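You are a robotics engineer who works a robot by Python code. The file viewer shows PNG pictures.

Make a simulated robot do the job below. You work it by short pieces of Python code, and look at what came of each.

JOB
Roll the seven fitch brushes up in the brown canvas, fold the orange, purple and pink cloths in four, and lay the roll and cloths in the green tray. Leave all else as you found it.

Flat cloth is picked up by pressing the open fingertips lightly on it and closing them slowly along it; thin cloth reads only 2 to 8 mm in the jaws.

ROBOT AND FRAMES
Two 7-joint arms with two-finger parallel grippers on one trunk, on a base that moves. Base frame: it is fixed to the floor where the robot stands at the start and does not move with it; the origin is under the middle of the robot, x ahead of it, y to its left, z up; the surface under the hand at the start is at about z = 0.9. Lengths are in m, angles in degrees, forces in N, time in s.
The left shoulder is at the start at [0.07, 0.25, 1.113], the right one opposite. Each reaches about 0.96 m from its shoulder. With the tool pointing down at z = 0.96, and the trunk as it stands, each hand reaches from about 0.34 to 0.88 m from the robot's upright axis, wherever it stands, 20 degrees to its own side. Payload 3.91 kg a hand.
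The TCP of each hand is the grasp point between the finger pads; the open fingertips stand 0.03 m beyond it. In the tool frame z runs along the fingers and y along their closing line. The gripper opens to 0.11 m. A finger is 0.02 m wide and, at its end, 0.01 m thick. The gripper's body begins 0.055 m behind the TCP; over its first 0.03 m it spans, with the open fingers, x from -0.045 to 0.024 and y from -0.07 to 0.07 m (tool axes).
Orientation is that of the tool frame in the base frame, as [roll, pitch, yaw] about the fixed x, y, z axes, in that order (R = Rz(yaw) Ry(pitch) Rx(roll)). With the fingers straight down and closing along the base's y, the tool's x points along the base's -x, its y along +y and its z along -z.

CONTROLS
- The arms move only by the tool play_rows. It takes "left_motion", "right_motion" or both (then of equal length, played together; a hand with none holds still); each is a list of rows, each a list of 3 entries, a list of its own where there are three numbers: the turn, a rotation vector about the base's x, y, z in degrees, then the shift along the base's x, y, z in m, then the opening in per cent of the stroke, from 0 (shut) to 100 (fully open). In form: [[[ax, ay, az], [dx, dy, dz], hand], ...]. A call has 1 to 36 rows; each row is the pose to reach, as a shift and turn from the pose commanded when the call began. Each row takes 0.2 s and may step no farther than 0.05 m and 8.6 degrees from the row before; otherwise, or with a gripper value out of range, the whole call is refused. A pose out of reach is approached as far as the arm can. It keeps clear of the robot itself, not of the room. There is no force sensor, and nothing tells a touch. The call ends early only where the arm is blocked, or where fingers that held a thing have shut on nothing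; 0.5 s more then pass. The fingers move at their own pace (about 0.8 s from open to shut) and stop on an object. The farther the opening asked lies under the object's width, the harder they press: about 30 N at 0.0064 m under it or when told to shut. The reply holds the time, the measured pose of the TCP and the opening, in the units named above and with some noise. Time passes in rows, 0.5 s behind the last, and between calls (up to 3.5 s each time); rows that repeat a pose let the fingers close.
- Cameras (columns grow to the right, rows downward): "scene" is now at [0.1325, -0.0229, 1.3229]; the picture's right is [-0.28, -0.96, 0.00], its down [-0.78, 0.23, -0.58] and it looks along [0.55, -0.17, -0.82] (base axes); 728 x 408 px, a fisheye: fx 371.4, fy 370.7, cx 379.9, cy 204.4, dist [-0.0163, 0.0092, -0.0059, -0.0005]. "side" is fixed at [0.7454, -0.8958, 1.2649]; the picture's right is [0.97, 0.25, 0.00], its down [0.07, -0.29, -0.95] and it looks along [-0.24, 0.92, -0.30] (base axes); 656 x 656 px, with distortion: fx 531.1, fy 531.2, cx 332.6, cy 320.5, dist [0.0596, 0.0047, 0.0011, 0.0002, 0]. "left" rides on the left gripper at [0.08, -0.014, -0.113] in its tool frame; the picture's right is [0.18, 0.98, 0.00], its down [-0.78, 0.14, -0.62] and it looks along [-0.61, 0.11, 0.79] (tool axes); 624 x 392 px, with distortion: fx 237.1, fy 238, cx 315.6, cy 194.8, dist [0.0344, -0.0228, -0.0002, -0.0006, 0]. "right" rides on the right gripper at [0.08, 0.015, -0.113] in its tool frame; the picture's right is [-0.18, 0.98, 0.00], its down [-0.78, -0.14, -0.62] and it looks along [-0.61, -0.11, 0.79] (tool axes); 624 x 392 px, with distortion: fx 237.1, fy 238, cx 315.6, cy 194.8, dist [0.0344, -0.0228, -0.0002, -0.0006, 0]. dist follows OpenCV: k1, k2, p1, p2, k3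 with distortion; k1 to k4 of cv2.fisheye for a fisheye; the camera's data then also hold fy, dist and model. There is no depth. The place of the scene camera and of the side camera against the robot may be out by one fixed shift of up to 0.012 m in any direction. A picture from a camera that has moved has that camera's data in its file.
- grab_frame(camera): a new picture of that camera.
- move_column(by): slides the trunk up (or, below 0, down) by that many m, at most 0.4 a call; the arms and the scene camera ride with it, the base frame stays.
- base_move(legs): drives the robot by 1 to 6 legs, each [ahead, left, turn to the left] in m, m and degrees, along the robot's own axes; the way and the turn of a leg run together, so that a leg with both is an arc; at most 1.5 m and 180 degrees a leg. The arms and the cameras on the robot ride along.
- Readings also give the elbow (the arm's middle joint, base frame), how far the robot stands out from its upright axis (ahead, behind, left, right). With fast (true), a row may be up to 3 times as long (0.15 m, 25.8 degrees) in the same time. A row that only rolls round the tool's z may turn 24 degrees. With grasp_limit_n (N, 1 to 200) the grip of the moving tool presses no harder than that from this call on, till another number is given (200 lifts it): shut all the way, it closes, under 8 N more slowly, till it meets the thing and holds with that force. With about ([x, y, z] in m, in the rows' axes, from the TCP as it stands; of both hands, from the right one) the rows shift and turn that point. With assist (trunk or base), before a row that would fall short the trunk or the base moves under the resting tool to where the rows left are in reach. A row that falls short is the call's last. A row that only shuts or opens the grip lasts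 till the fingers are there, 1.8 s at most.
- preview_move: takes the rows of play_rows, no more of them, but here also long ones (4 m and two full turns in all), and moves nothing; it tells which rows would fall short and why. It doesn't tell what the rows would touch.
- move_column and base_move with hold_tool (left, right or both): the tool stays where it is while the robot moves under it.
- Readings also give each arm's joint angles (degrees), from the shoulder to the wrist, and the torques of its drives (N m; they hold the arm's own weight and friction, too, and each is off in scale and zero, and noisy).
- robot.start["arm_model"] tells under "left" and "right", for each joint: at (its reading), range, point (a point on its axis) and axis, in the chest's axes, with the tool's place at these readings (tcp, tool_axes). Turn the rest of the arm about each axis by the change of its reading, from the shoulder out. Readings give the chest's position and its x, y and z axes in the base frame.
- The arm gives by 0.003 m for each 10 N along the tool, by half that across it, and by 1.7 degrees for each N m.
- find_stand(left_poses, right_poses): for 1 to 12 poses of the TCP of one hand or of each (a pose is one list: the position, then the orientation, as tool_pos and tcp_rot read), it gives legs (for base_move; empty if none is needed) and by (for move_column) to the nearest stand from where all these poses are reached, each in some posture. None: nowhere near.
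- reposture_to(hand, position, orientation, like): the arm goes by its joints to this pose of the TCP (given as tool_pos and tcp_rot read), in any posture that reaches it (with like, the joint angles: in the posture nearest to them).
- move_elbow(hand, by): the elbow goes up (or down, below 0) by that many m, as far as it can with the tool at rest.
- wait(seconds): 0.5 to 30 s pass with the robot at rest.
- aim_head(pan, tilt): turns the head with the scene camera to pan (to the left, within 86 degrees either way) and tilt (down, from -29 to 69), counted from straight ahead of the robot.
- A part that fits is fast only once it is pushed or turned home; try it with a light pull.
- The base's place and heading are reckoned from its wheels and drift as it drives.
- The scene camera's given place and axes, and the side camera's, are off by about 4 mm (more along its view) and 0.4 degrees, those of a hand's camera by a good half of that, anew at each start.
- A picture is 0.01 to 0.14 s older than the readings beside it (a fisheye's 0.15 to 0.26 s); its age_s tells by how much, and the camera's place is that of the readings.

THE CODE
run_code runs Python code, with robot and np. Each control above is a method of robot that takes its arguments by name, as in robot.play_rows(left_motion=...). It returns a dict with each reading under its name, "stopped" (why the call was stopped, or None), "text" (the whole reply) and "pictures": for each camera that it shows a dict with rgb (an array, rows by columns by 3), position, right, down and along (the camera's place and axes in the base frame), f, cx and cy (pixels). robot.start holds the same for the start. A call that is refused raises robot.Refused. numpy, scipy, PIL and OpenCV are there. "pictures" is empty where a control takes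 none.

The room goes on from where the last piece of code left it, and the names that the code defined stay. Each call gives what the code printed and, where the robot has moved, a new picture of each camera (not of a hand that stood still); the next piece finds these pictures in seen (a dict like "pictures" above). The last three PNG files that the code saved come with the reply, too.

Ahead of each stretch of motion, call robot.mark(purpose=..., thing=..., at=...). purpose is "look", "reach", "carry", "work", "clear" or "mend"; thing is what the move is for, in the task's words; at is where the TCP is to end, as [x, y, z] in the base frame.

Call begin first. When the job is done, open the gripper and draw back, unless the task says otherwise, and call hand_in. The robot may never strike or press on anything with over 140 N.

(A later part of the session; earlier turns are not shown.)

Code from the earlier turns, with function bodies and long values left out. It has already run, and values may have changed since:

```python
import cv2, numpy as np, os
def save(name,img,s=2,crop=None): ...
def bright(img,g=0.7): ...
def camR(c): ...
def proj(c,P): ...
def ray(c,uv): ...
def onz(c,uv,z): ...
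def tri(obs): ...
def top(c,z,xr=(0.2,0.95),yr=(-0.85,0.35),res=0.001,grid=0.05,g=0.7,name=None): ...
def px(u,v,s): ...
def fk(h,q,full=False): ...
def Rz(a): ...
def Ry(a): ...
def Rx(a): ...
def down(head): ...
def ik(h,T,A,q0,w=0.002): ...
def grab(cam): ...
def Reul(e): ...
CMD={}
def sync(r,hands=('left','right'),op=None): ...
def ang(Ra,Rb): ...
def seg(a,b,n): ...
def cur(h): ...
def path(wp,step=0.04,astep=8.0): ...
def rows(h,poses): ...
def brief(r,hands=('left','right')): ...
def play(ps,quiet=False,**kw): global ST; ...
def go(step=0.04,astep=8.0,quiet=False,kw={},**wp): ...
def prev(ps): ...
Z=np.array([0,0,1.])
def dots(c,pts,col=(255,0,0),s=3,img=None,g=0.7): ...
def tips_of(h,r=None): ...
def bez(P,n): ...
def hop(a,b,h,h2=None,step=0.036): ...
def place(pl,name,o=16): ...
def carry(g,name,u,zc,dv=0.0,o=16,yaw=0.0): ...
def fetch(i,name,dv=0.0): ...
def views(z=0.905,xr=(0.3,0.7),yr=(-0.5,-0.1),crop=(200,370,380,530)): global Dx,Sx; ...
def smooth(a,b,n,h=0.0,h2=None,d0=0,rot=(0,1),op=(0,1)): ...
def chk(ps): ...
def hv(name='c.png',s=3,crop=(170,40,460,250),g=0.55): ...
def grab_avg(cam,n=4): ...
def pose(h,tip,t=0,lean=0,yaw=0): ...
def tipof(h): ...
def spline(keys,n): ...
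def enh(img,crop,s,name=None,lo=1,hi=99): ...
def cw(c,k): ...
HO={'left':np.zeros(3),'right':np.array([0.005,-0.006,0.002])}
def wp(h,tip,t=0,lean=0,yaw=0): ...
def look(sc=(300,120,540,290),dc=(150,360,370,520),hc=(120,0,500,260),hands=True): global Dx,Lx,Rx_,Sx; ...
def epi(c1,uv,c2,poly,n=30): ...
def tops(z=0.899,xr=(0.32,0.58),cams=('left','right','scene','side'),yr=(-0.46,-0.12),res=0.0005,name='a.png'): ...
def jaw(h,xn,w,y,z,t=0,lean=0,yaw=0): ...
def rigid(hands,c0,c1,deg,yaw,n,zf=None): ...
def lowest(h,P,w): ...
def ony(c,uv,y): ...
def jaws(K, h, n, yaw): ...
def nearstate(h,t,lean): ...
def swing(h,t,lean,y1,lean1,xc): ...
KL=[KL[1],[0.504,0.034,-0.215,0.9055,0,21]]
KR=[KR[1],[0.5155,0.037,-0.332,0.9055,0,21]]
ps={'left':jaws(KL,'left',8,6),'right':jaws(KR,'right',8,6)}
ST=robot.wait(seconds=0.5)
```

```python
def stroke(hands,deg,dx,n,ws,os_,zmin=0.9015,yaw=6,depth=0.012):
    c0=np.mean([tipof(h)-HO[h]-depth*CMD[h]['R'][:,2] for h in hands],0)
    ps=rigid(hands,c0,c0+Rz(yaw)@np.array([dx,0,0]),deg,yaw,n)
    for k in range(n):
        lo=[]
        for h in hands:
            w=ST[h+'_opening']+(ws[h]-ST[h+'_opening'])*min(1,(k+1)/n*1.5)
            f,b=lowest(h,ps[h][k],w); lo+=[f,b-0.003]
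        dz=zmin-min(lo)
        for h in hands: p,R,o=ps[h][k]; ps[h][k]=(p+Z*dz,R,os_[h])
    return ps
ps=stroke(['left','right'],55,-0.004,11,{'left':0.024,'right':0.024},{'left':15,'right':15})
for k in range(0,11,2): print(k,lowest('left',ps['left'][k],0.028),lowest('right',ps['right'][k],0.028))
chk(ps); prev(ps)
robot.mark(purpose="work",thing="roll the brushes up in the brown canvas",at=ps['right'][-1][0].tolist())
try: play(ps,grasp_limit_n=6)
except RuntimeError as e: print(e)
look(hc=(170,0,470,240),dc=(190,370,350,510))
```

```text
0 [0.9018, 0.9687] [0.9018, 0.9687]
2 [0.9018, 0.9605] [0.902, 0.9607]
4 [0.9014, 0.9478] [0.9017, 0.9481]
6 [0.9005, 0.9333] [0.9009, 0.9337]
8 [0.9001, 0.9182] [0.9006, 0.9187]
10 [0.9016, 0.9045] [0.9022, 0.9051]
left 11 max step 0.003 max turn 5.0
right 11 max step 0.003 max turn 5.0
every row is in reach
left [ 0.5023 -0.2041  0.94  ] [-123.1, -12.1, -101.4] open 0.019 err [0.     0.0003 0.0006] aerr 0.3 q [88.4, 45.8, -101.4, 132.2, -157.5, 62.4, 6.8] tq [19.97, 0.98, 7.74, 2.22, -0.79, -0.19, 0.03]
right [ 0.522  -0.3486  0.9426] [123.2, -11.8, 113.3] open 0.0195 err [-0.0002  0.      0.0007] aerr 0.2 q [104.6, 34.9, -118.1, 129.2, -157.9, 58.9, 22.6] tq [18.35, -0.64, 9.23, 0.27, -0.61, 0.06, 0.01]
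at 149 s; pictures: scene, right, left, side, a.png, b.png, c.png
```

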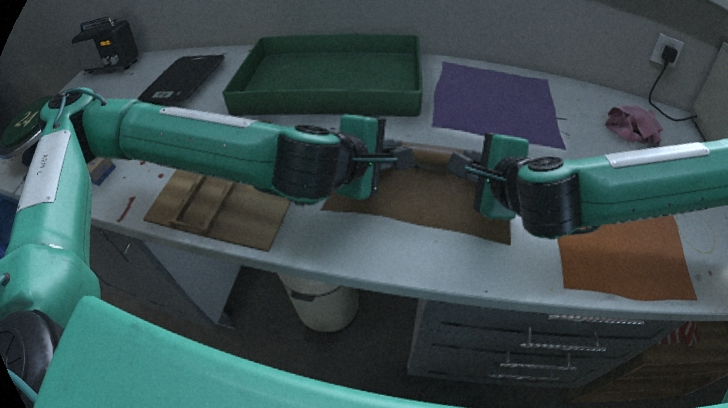

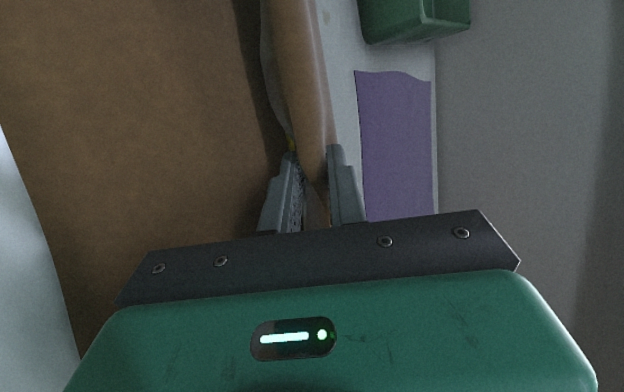

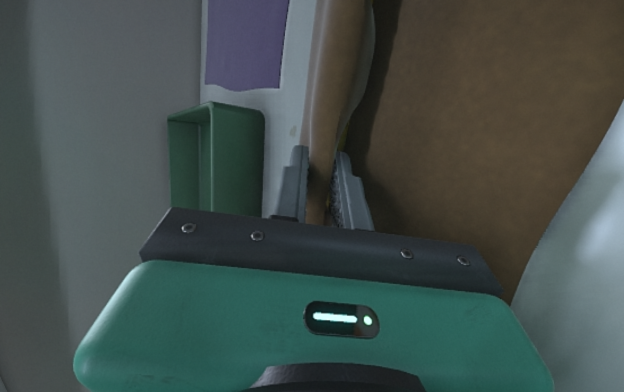

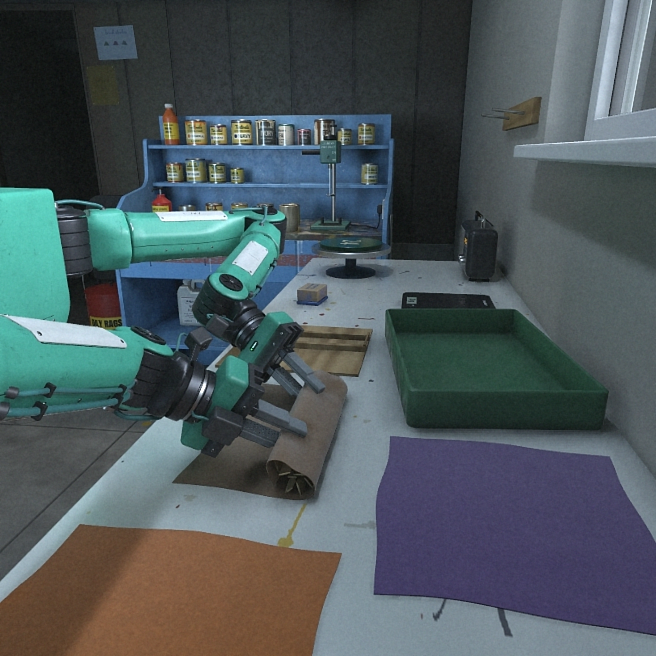

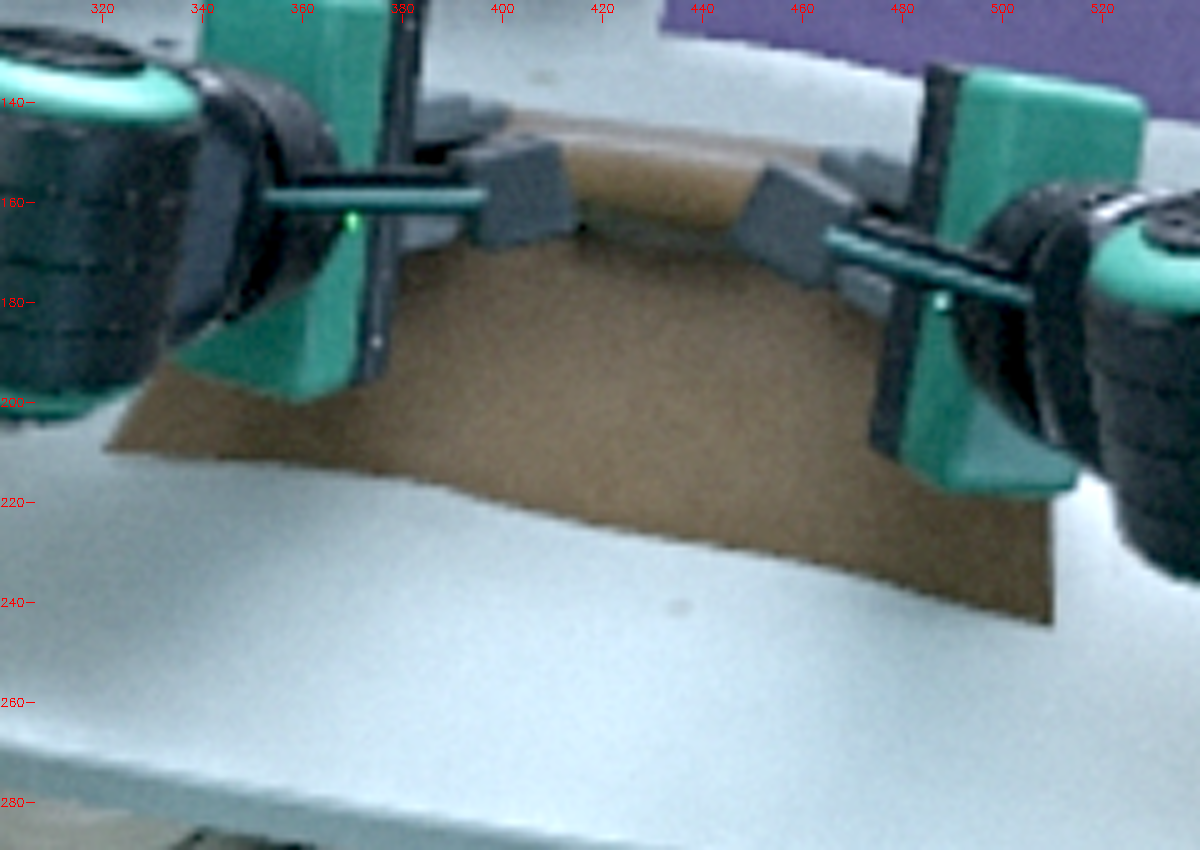

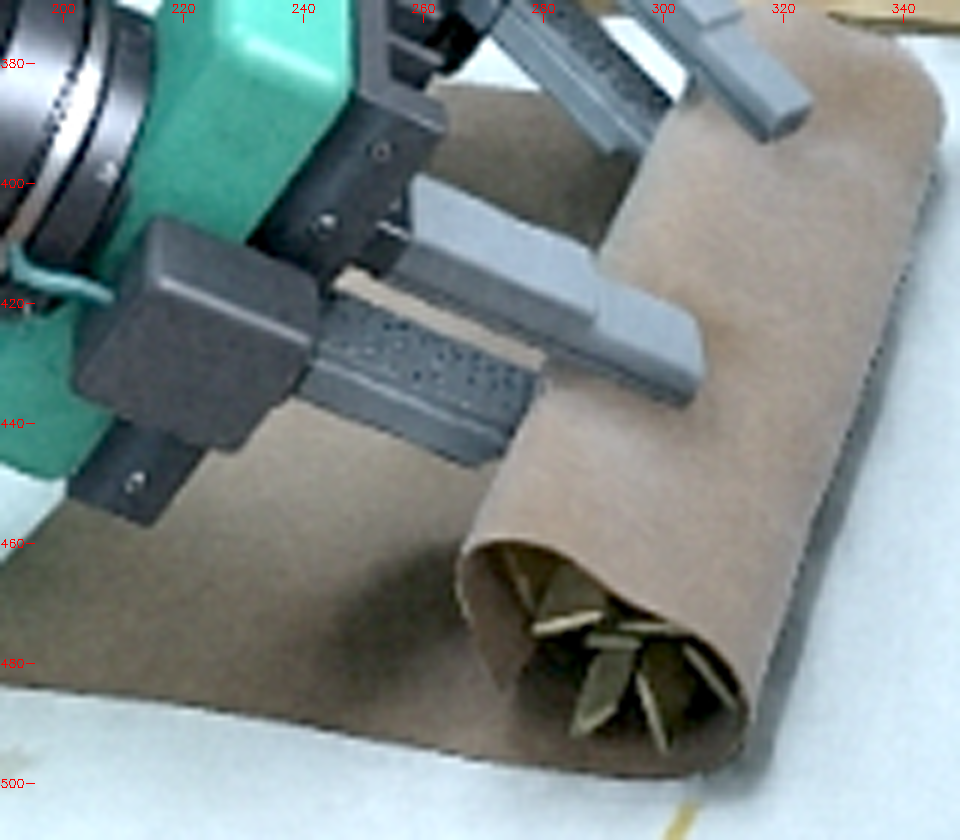

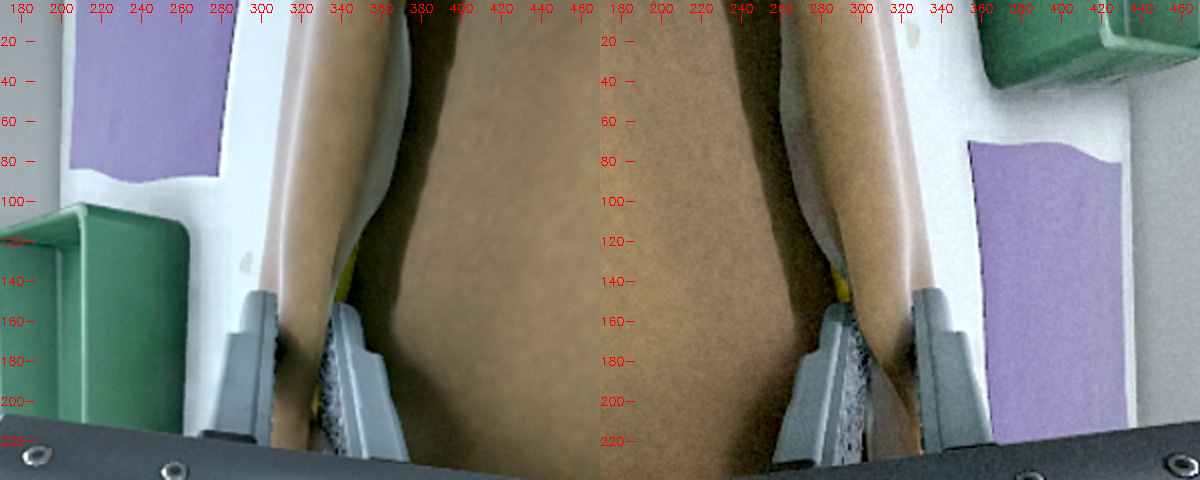

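```python
K={}
for h,y1 in(('left',-0.19),('right',-0.36)):
    s0=nearstate(h,55,21); s0[1]=0.017; x0,w0,y0,z0=s0[:4]; print(s0)
    K[h]=[s0,[x0-0.001,w0+0.012,y0,z0-0.001,54,21],[x0-0.014,w0+0.018,y0,z0-0.001,53,21],[x0-0.032,0.038,y0+(y1-y0)*0.3,z0+0.010,42,19],[x0-0.060,0.04,y1,0.95,22,12]]
ps={h:jaws(K[h],h,12,6) for h in K}
chk(ps); prev(ps)
robot.mark(purpose="clear",thing="roll of brown canvas",at=ps['right'][-1][0].tolist())
play(ps,grasp_limit_n=200)
look(hc=(170,0,470,240),dc=(170,370,350,510))
```

```text
[np.float64(0.5207862694837027), 0.017, np.float64(-0.21323569198295186), np.float64(0.9155056233596767), 55, 21]
[np.float64(0.5333355410620195), 0.017, np.float64(-0.33012540909612687), np.float64(0.9158801164058363), 55, 21]
left 12 max step 0.012 max turn 8.3
right 12 max step 0.013 max turn 8.3
every row is in reach
left [ 0.4676 -0.1829  0.9848] [-157.5, -11.2, -88.5] open 0.0393 err [-0.      0.0001  0.0001] aerr 0.1 q [103.1, 44.5, -97.0, 125.7, -101.7, 71.2, -7.2] tq [20.58, -0.69, 7.71, -0.7, -0.38, -0.13, -0.02]
right [ 0.4868 -0.3708  0.9864] [157.5, -10.9, 100.6] open 0.039 err [ 0.0003  0.0006 -0.0003] aerr 0.2 q [121.5, 32.9, -117.3, 123.1, -95.5, 55.0, -1.4] tq [17.49, -1.89, 8.71, -3.02, -0.2, -0.19, -0.03]
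at 152 s; pictures: scene, right, left, side, a.png, b.png, c.png
```

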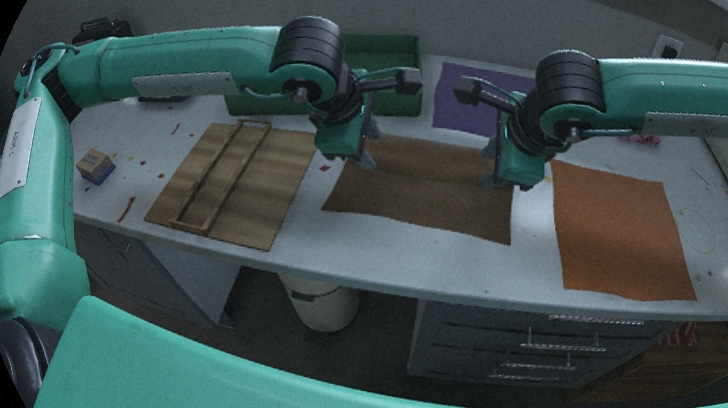

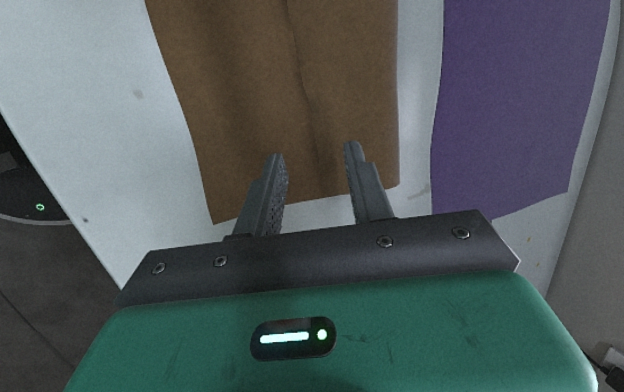

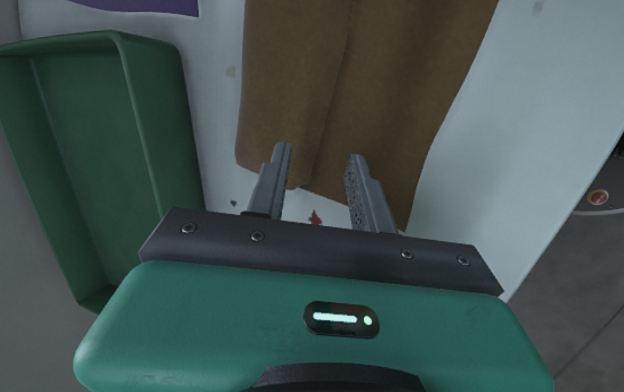

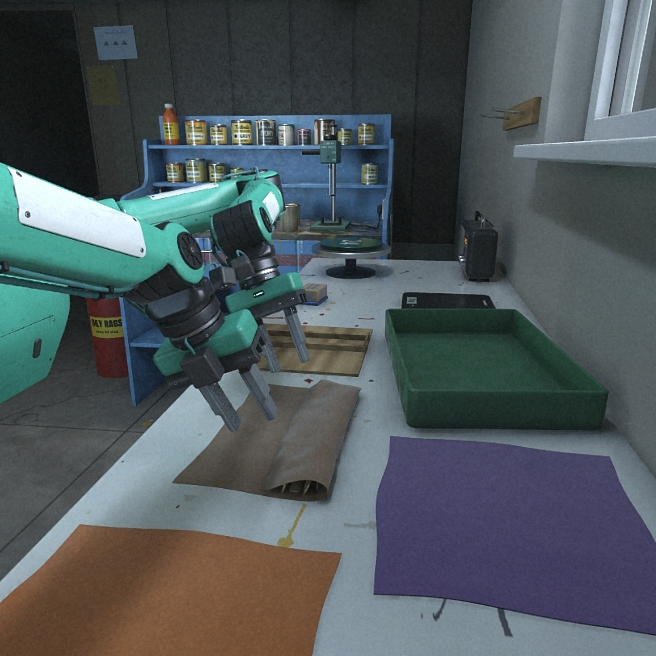

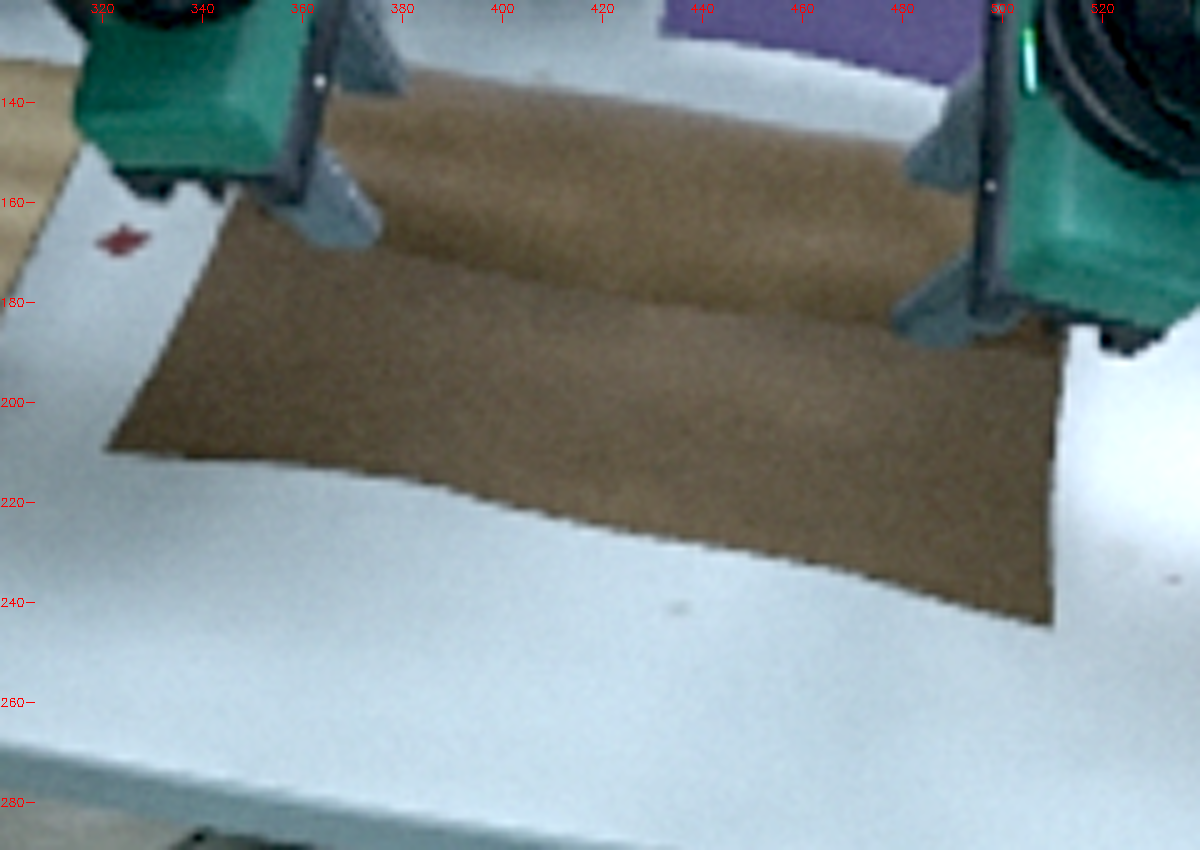

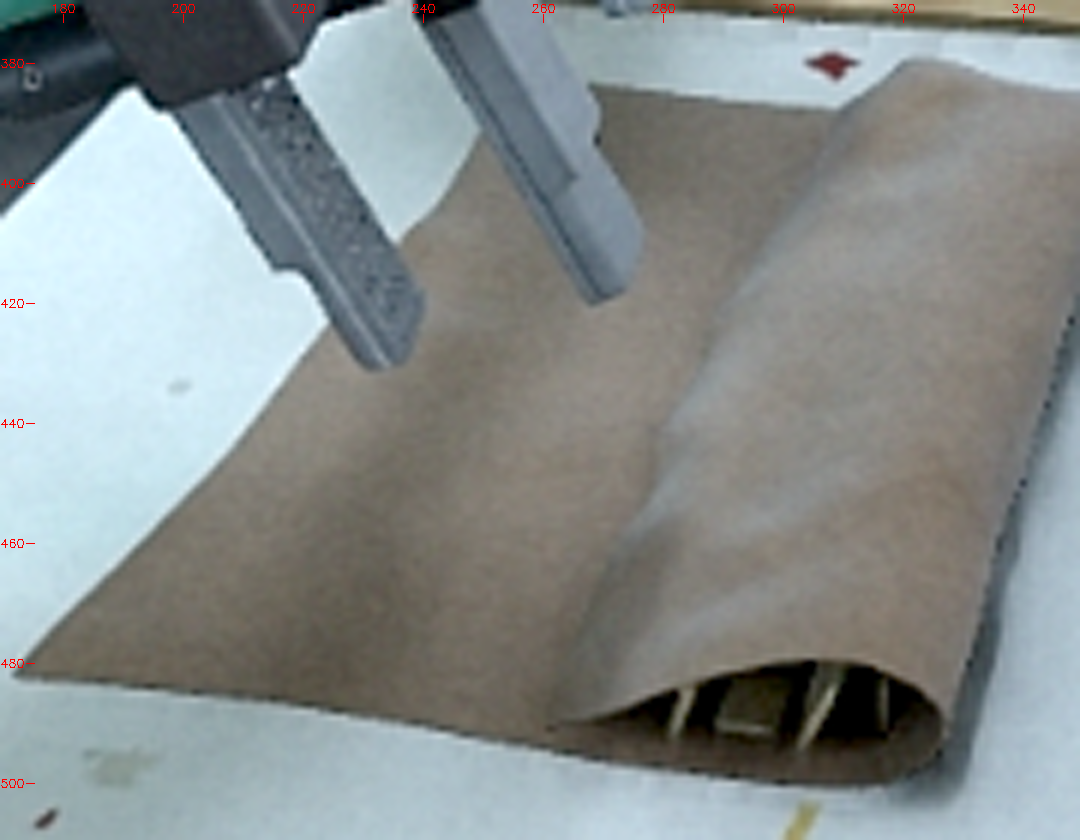

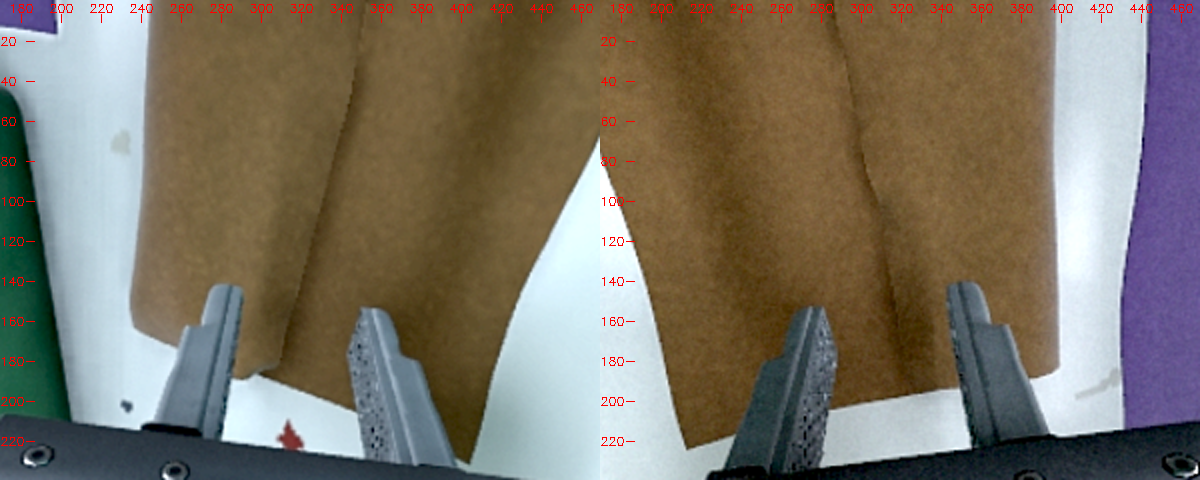

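```python
tops(z=0.900,xr=(0.38,0.66))
```

```text
at 152 s; pictures: a.png
```

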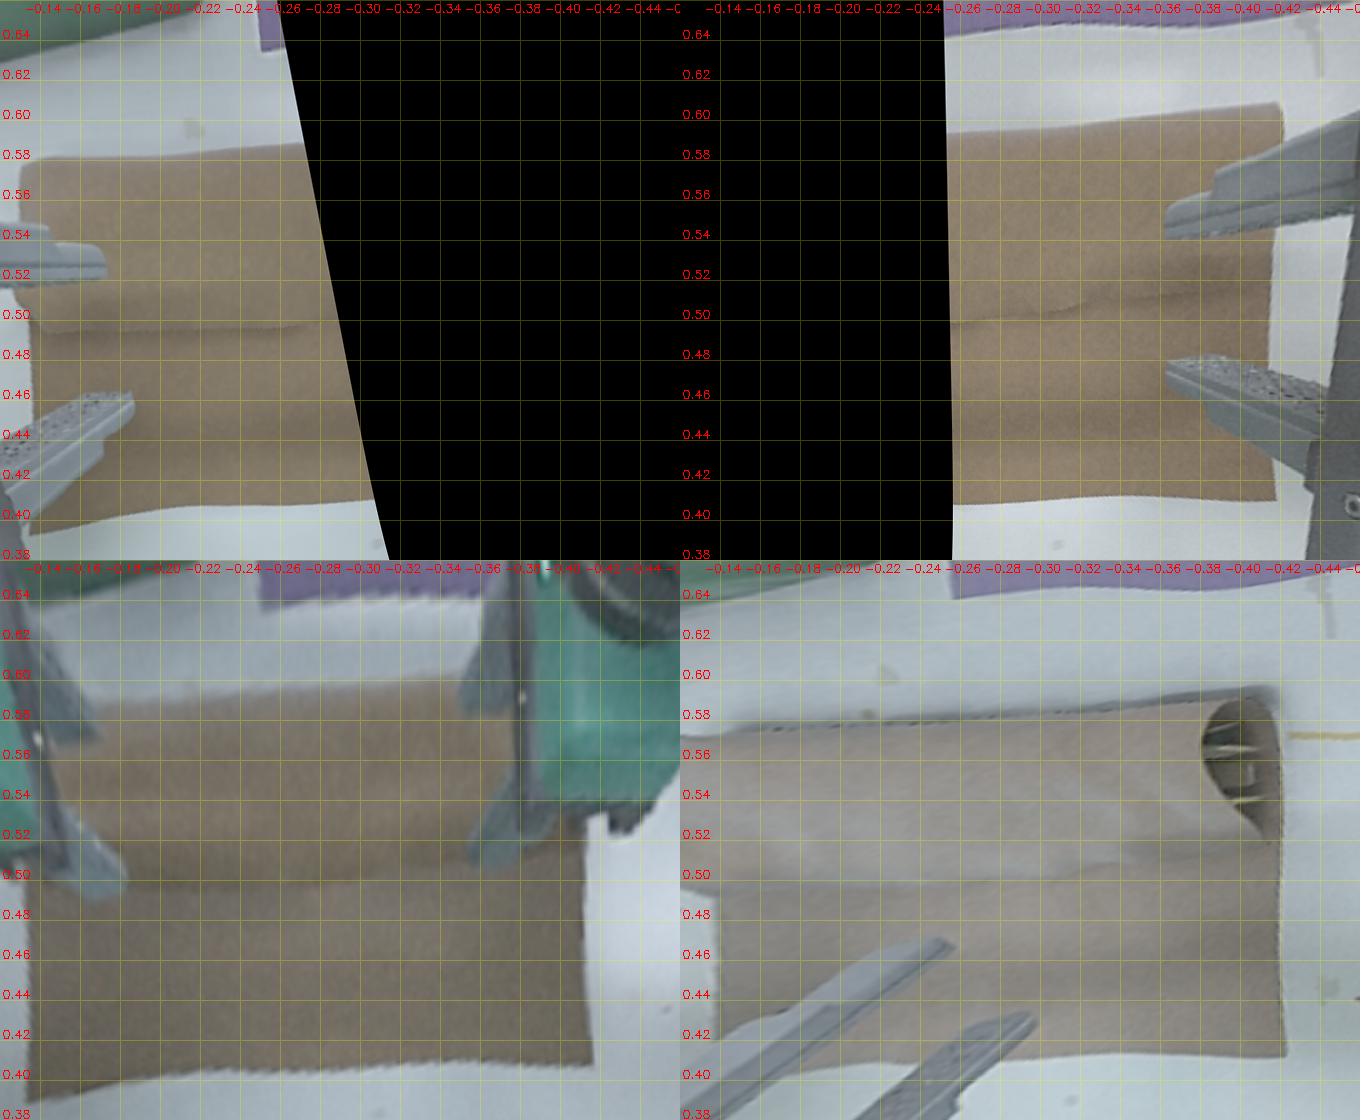

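```python
def fp(h,tip,head,t=0,tdir=0):
    """flat pinch pose: tool x heading `head`; tilt t turns the fingers toward heading tdir"""
    R=Rz(tdir)@Ry(-t)@Rz(-tdir)@down(head)
    return np.array(tip,float)+HO[h]-0.03*R[:,2],R
ZP=0.8958
aL=np.array([0.414,-0.172,ZP]); aR=np.array([0.4225,-0.381,ZP])
ps={'left':smooth(cur('left'),fp('left',aL+Z*0.008,186)+(38,),13,0.01,0.03,rot=(0,0.92)),'right':smooth(cur('right'),fp('right',aR+Z*0.008,181)+(38,),13,0.01,0.03,rot=(0,0.92))}
ps['left']+=[fp('left',aL+Z*0.003,186)+(38,),fp('left',aL,186)+(38,)]; ps['right']+=[fp('right',aR+Z*0.003,181)+(38,),fp('right',aR,181)+(38,)]
chk(ps); prev(ps)
robot.mark(purpose="reach",thing="tail of the brown canvas",at=ps['right'][-1][0].tolist())
play(ps); Lx,Rx_=hv()
```

```text
left 15 max step 0.009 max turn 7.6
right 15 max step 0.009 max turn 7.2
every row is in reach
left [ 0.414  -0.1718  0.9295] [-179.9, 0.3, -174.0] open 0.0417 err [0.     0.0002 0.0037] aerr 0.3 q [100.9, 40.0, -101.1, 122.0, -85.4, 82.0, -98.4] tq [16.76, -1.38, 4.43, -0.03, 0.18, 0.0, -0.05]
right [ 0.4273 -0.3868  0.931 ] [-179.9, 0.1, -178.8] open 0.0422 err [-0.0002  0.0002  0.0032] aerr 0.2 q [114.3, 28.5, -115.4, 120.0, -77.4, 68.6, -91.5] tq [16.0, -1.65, 6.24, -1.34, 0.29, -0.36, -0.05]
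at 156 s; pictures: scene, right, left, side, c.png
```

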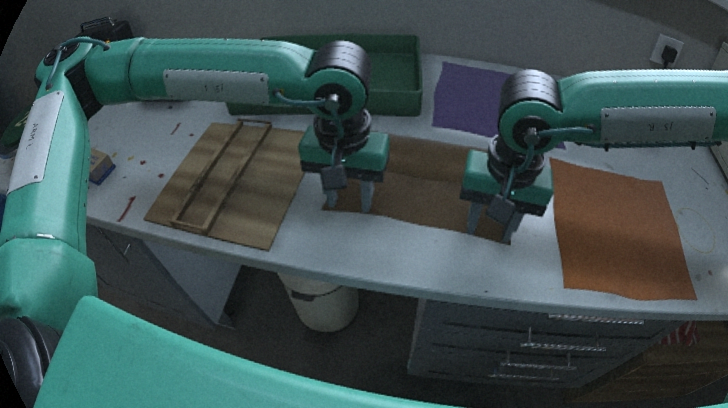

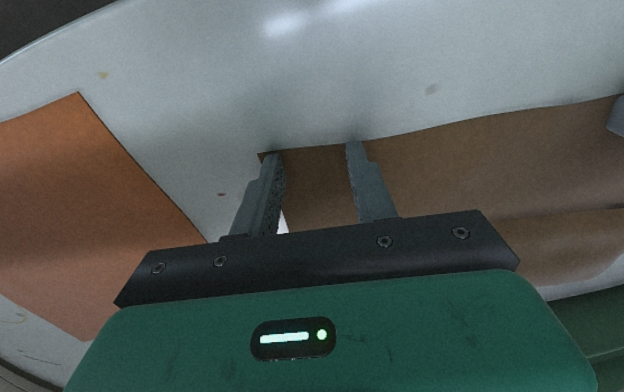

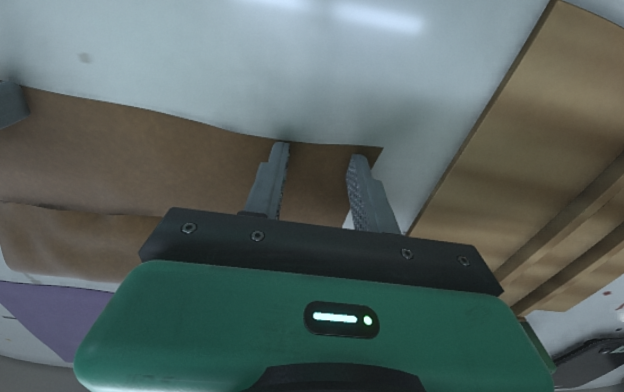

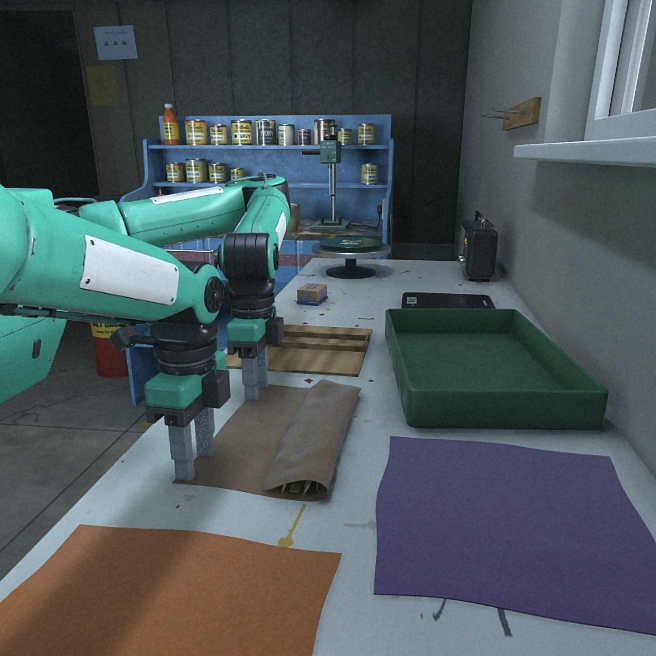

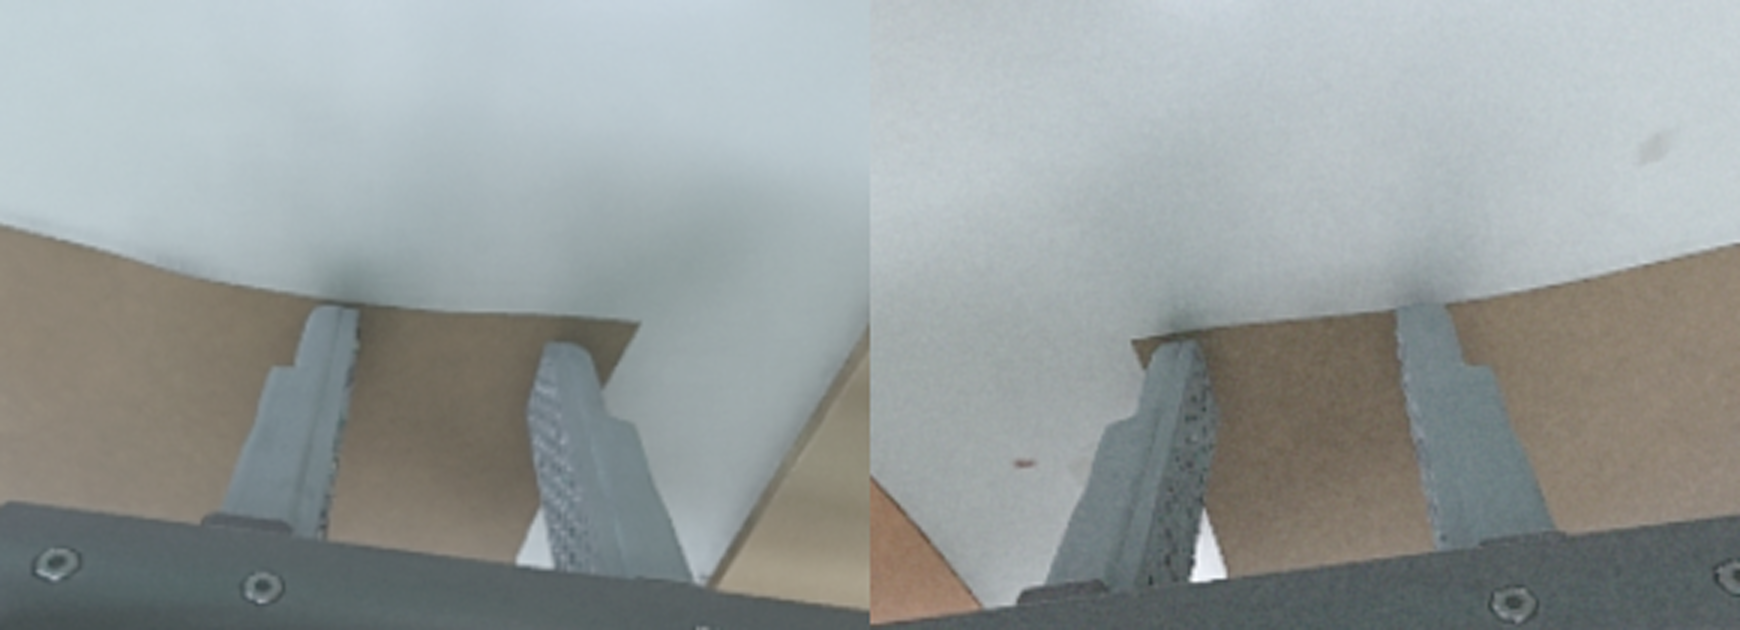

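```python
bL=aL+[0.0015,-0.014,0.0007]; bR=aR+[0,0.014,0.0003]
robot.mark(purpose="work",thing="tail of the brown canvas",at=fp('right',bR,181)[0].tolist())
go(left=[fp('left',bL,186)+(0,8),(None,None,0,1)],right=[fp('right',bR,181)+(0,8),(None,None,0,1)])
look(hc=(170,60,470,260),dc=(150,370,350,510))
```

```text
left [ 0.4159 -0.1849  0.9293] [179.9, 0.0, -173.8] open 0.002 err [0.0004 0.0011 0.0028] aerr 0.2 q [101.2, 37.6, -101.5, 121.1, -84.9, 81.6, -97.0] tq [18.52, -1.83, 5.22, -0.23, -0.06, -0.27, -0.06]
right [ 0.4276 -0.3728  0.9308] [-179.8, 0.4, -178.7] open 0.0019 err [0.0001 0.0002 0.0027] aerr 0.5 q [113.9, 26.3, -114.9, 118.9, -77.4, 68.5, -90.4] tq [16.06, -1.34, 7.08, -0.8, 0.19, -0.5, -0.01]
at 158 s; pictures: scene, right, left, side, a.png, b.png, c.png
```

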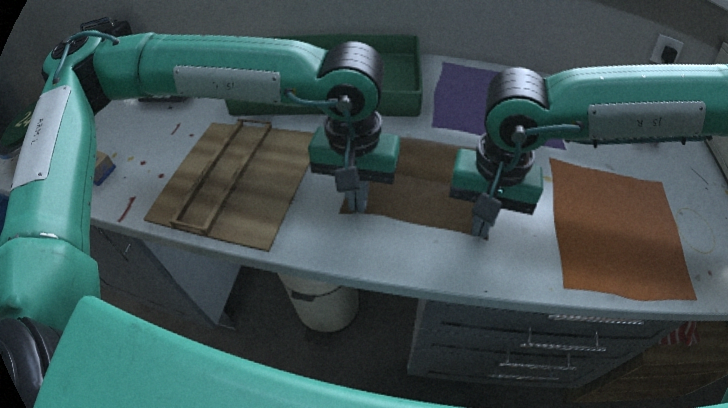

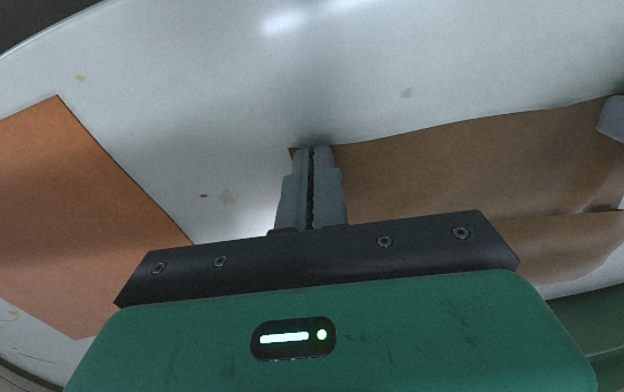

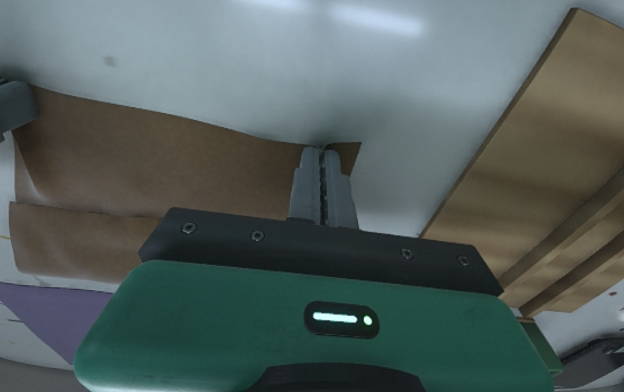

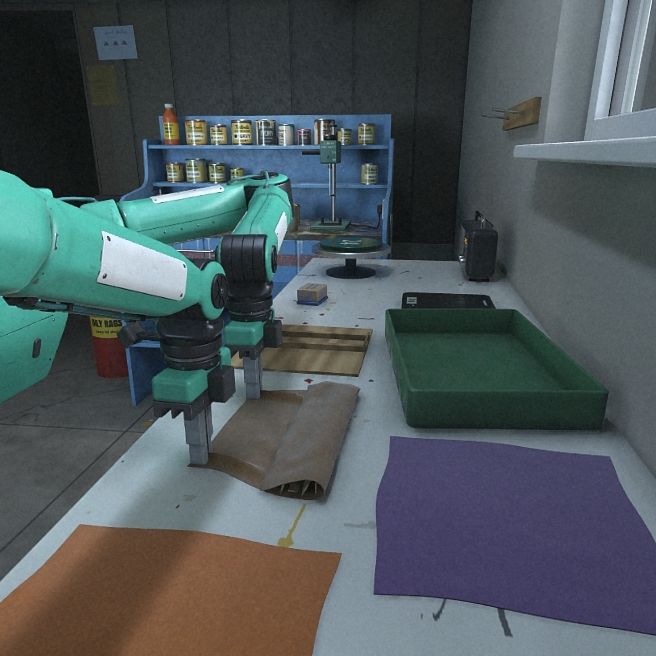

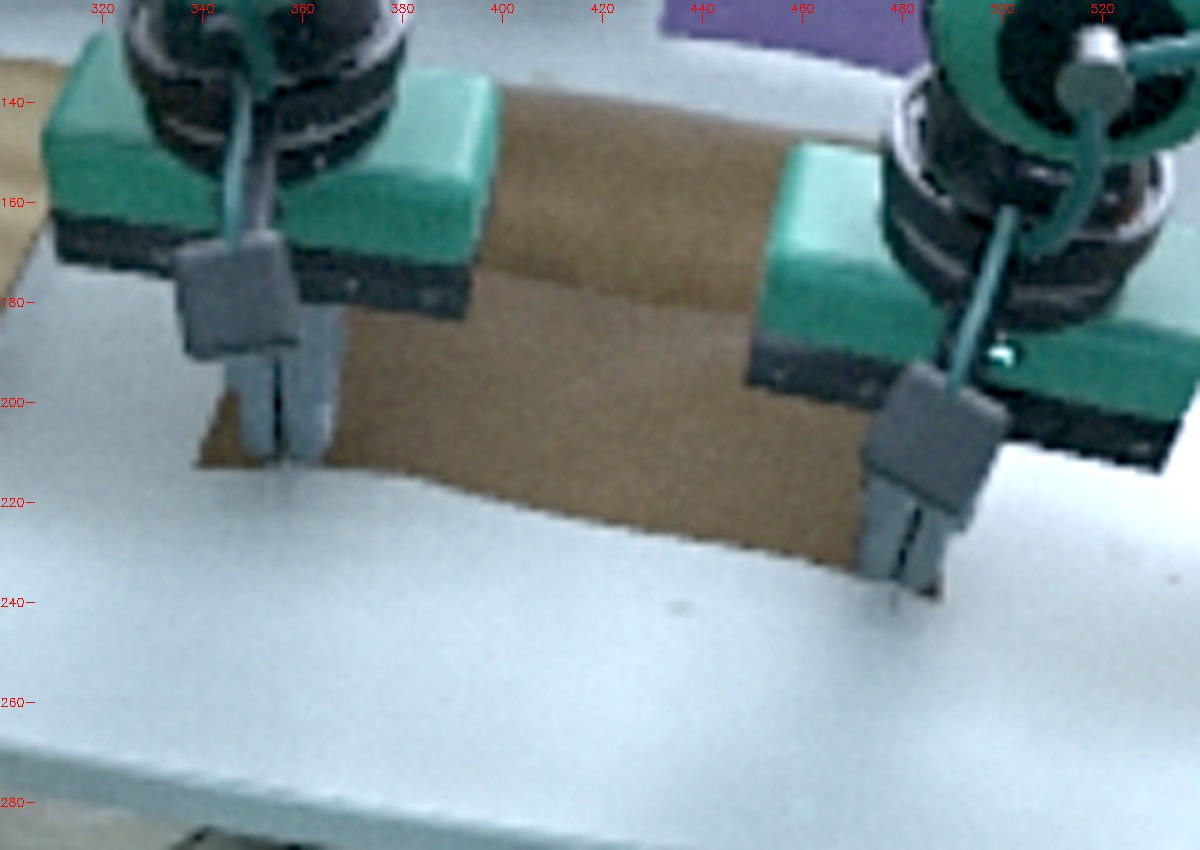

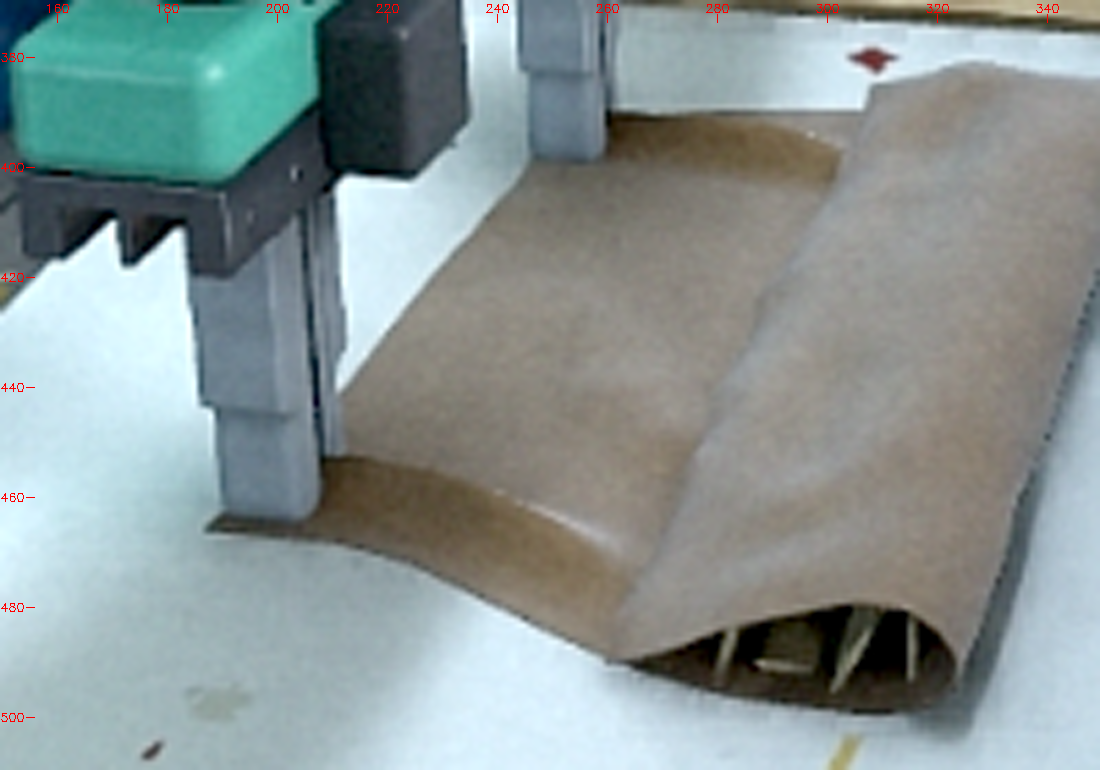

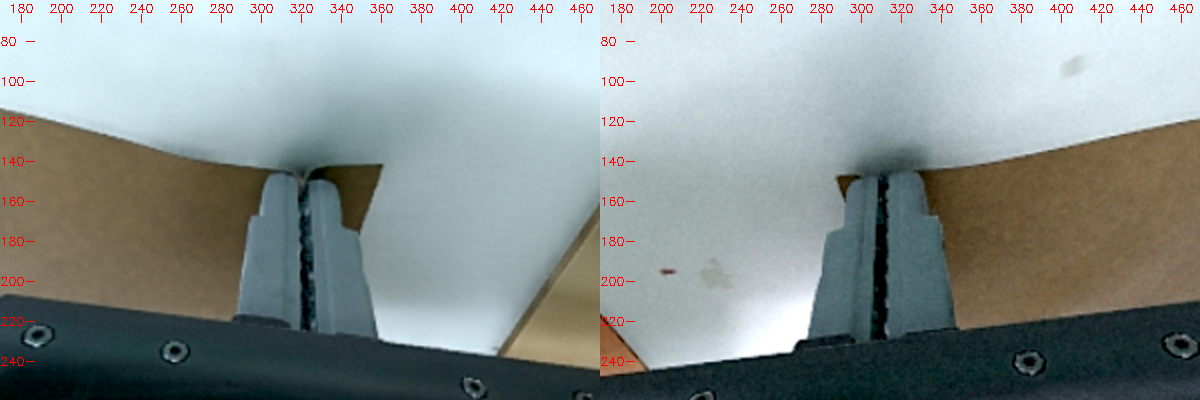

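```python
def qp(h,Q,t,head=183,sgn=1):
    """pose from the fingertip corner Q on the side away from the camera"""
    p,R=fp(h,[0,0,0],head,t,head-180); tip=np.array(Q,float)+sgn*0.01*R[:,0]
    return fp(h,tip,head,t,head-180)
KL=[[0.4255,-0.185,0.897,0,186],[0.440,-0.185,0.940,-4,185],[0.478,-0.185,0.985,-14,184],[0.538,-0.185,1.011,-26,183]]
KR=[[0.4325,-0.367,0.897,0,181],[0.447,-0.367,0.940,-4,181.5],[0.485,-0.367,0.985,-14,182],[0.546,-0.367,1.012,-26,183]]
ps={h:[qp(h,k[:3],k[3],k[4])+(0,) for k in spline(K,11)] for h,K in(('left',KL),('right',KR))}
chk(ps); prev(ps)
robot.mark(purpose="work",thing="wind the tail of the brown canvas round the brushes",at=ps['right'][-1][0].tolist())
play(ps); look(hc=(100,0,520,260),dc=(220,330,380,510),sc=(310,60,540,230))
```

```text
left 11 max step 0.021 max turn 3.5
right 11 max step 0.022 max turn 3.5
every row is in reach
left [ 0.5422 -0.1847  1.042 ] [-179.9, -26.1, -177.1] open 0.002 err [ 0.      0.0001 -0.0003] aerr 0.1 q [105.8, 23.1, -99.8, 77.5, -54.5, 105.8, -126.4] tq [27.07, 0.82, 8.01, -1.86, 0.29, 0.34, -0.1]
right [ 0.5561 -0.3724  1.0442] [180.0, -26.2, -177.1] open 0.0019 err [ 0.0009  0.0004 -0.0011] aerr 0.2 q [110.2, 20.0, -106.7, 76.9, -47.8, 100.1, -123.2] tq [23.76, -0.09, 8.91, -3.13, 0.52, 0.23, -0.13]
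at 162 s; pictures: scene, right, left, side, a.png, b.png, c.png
```

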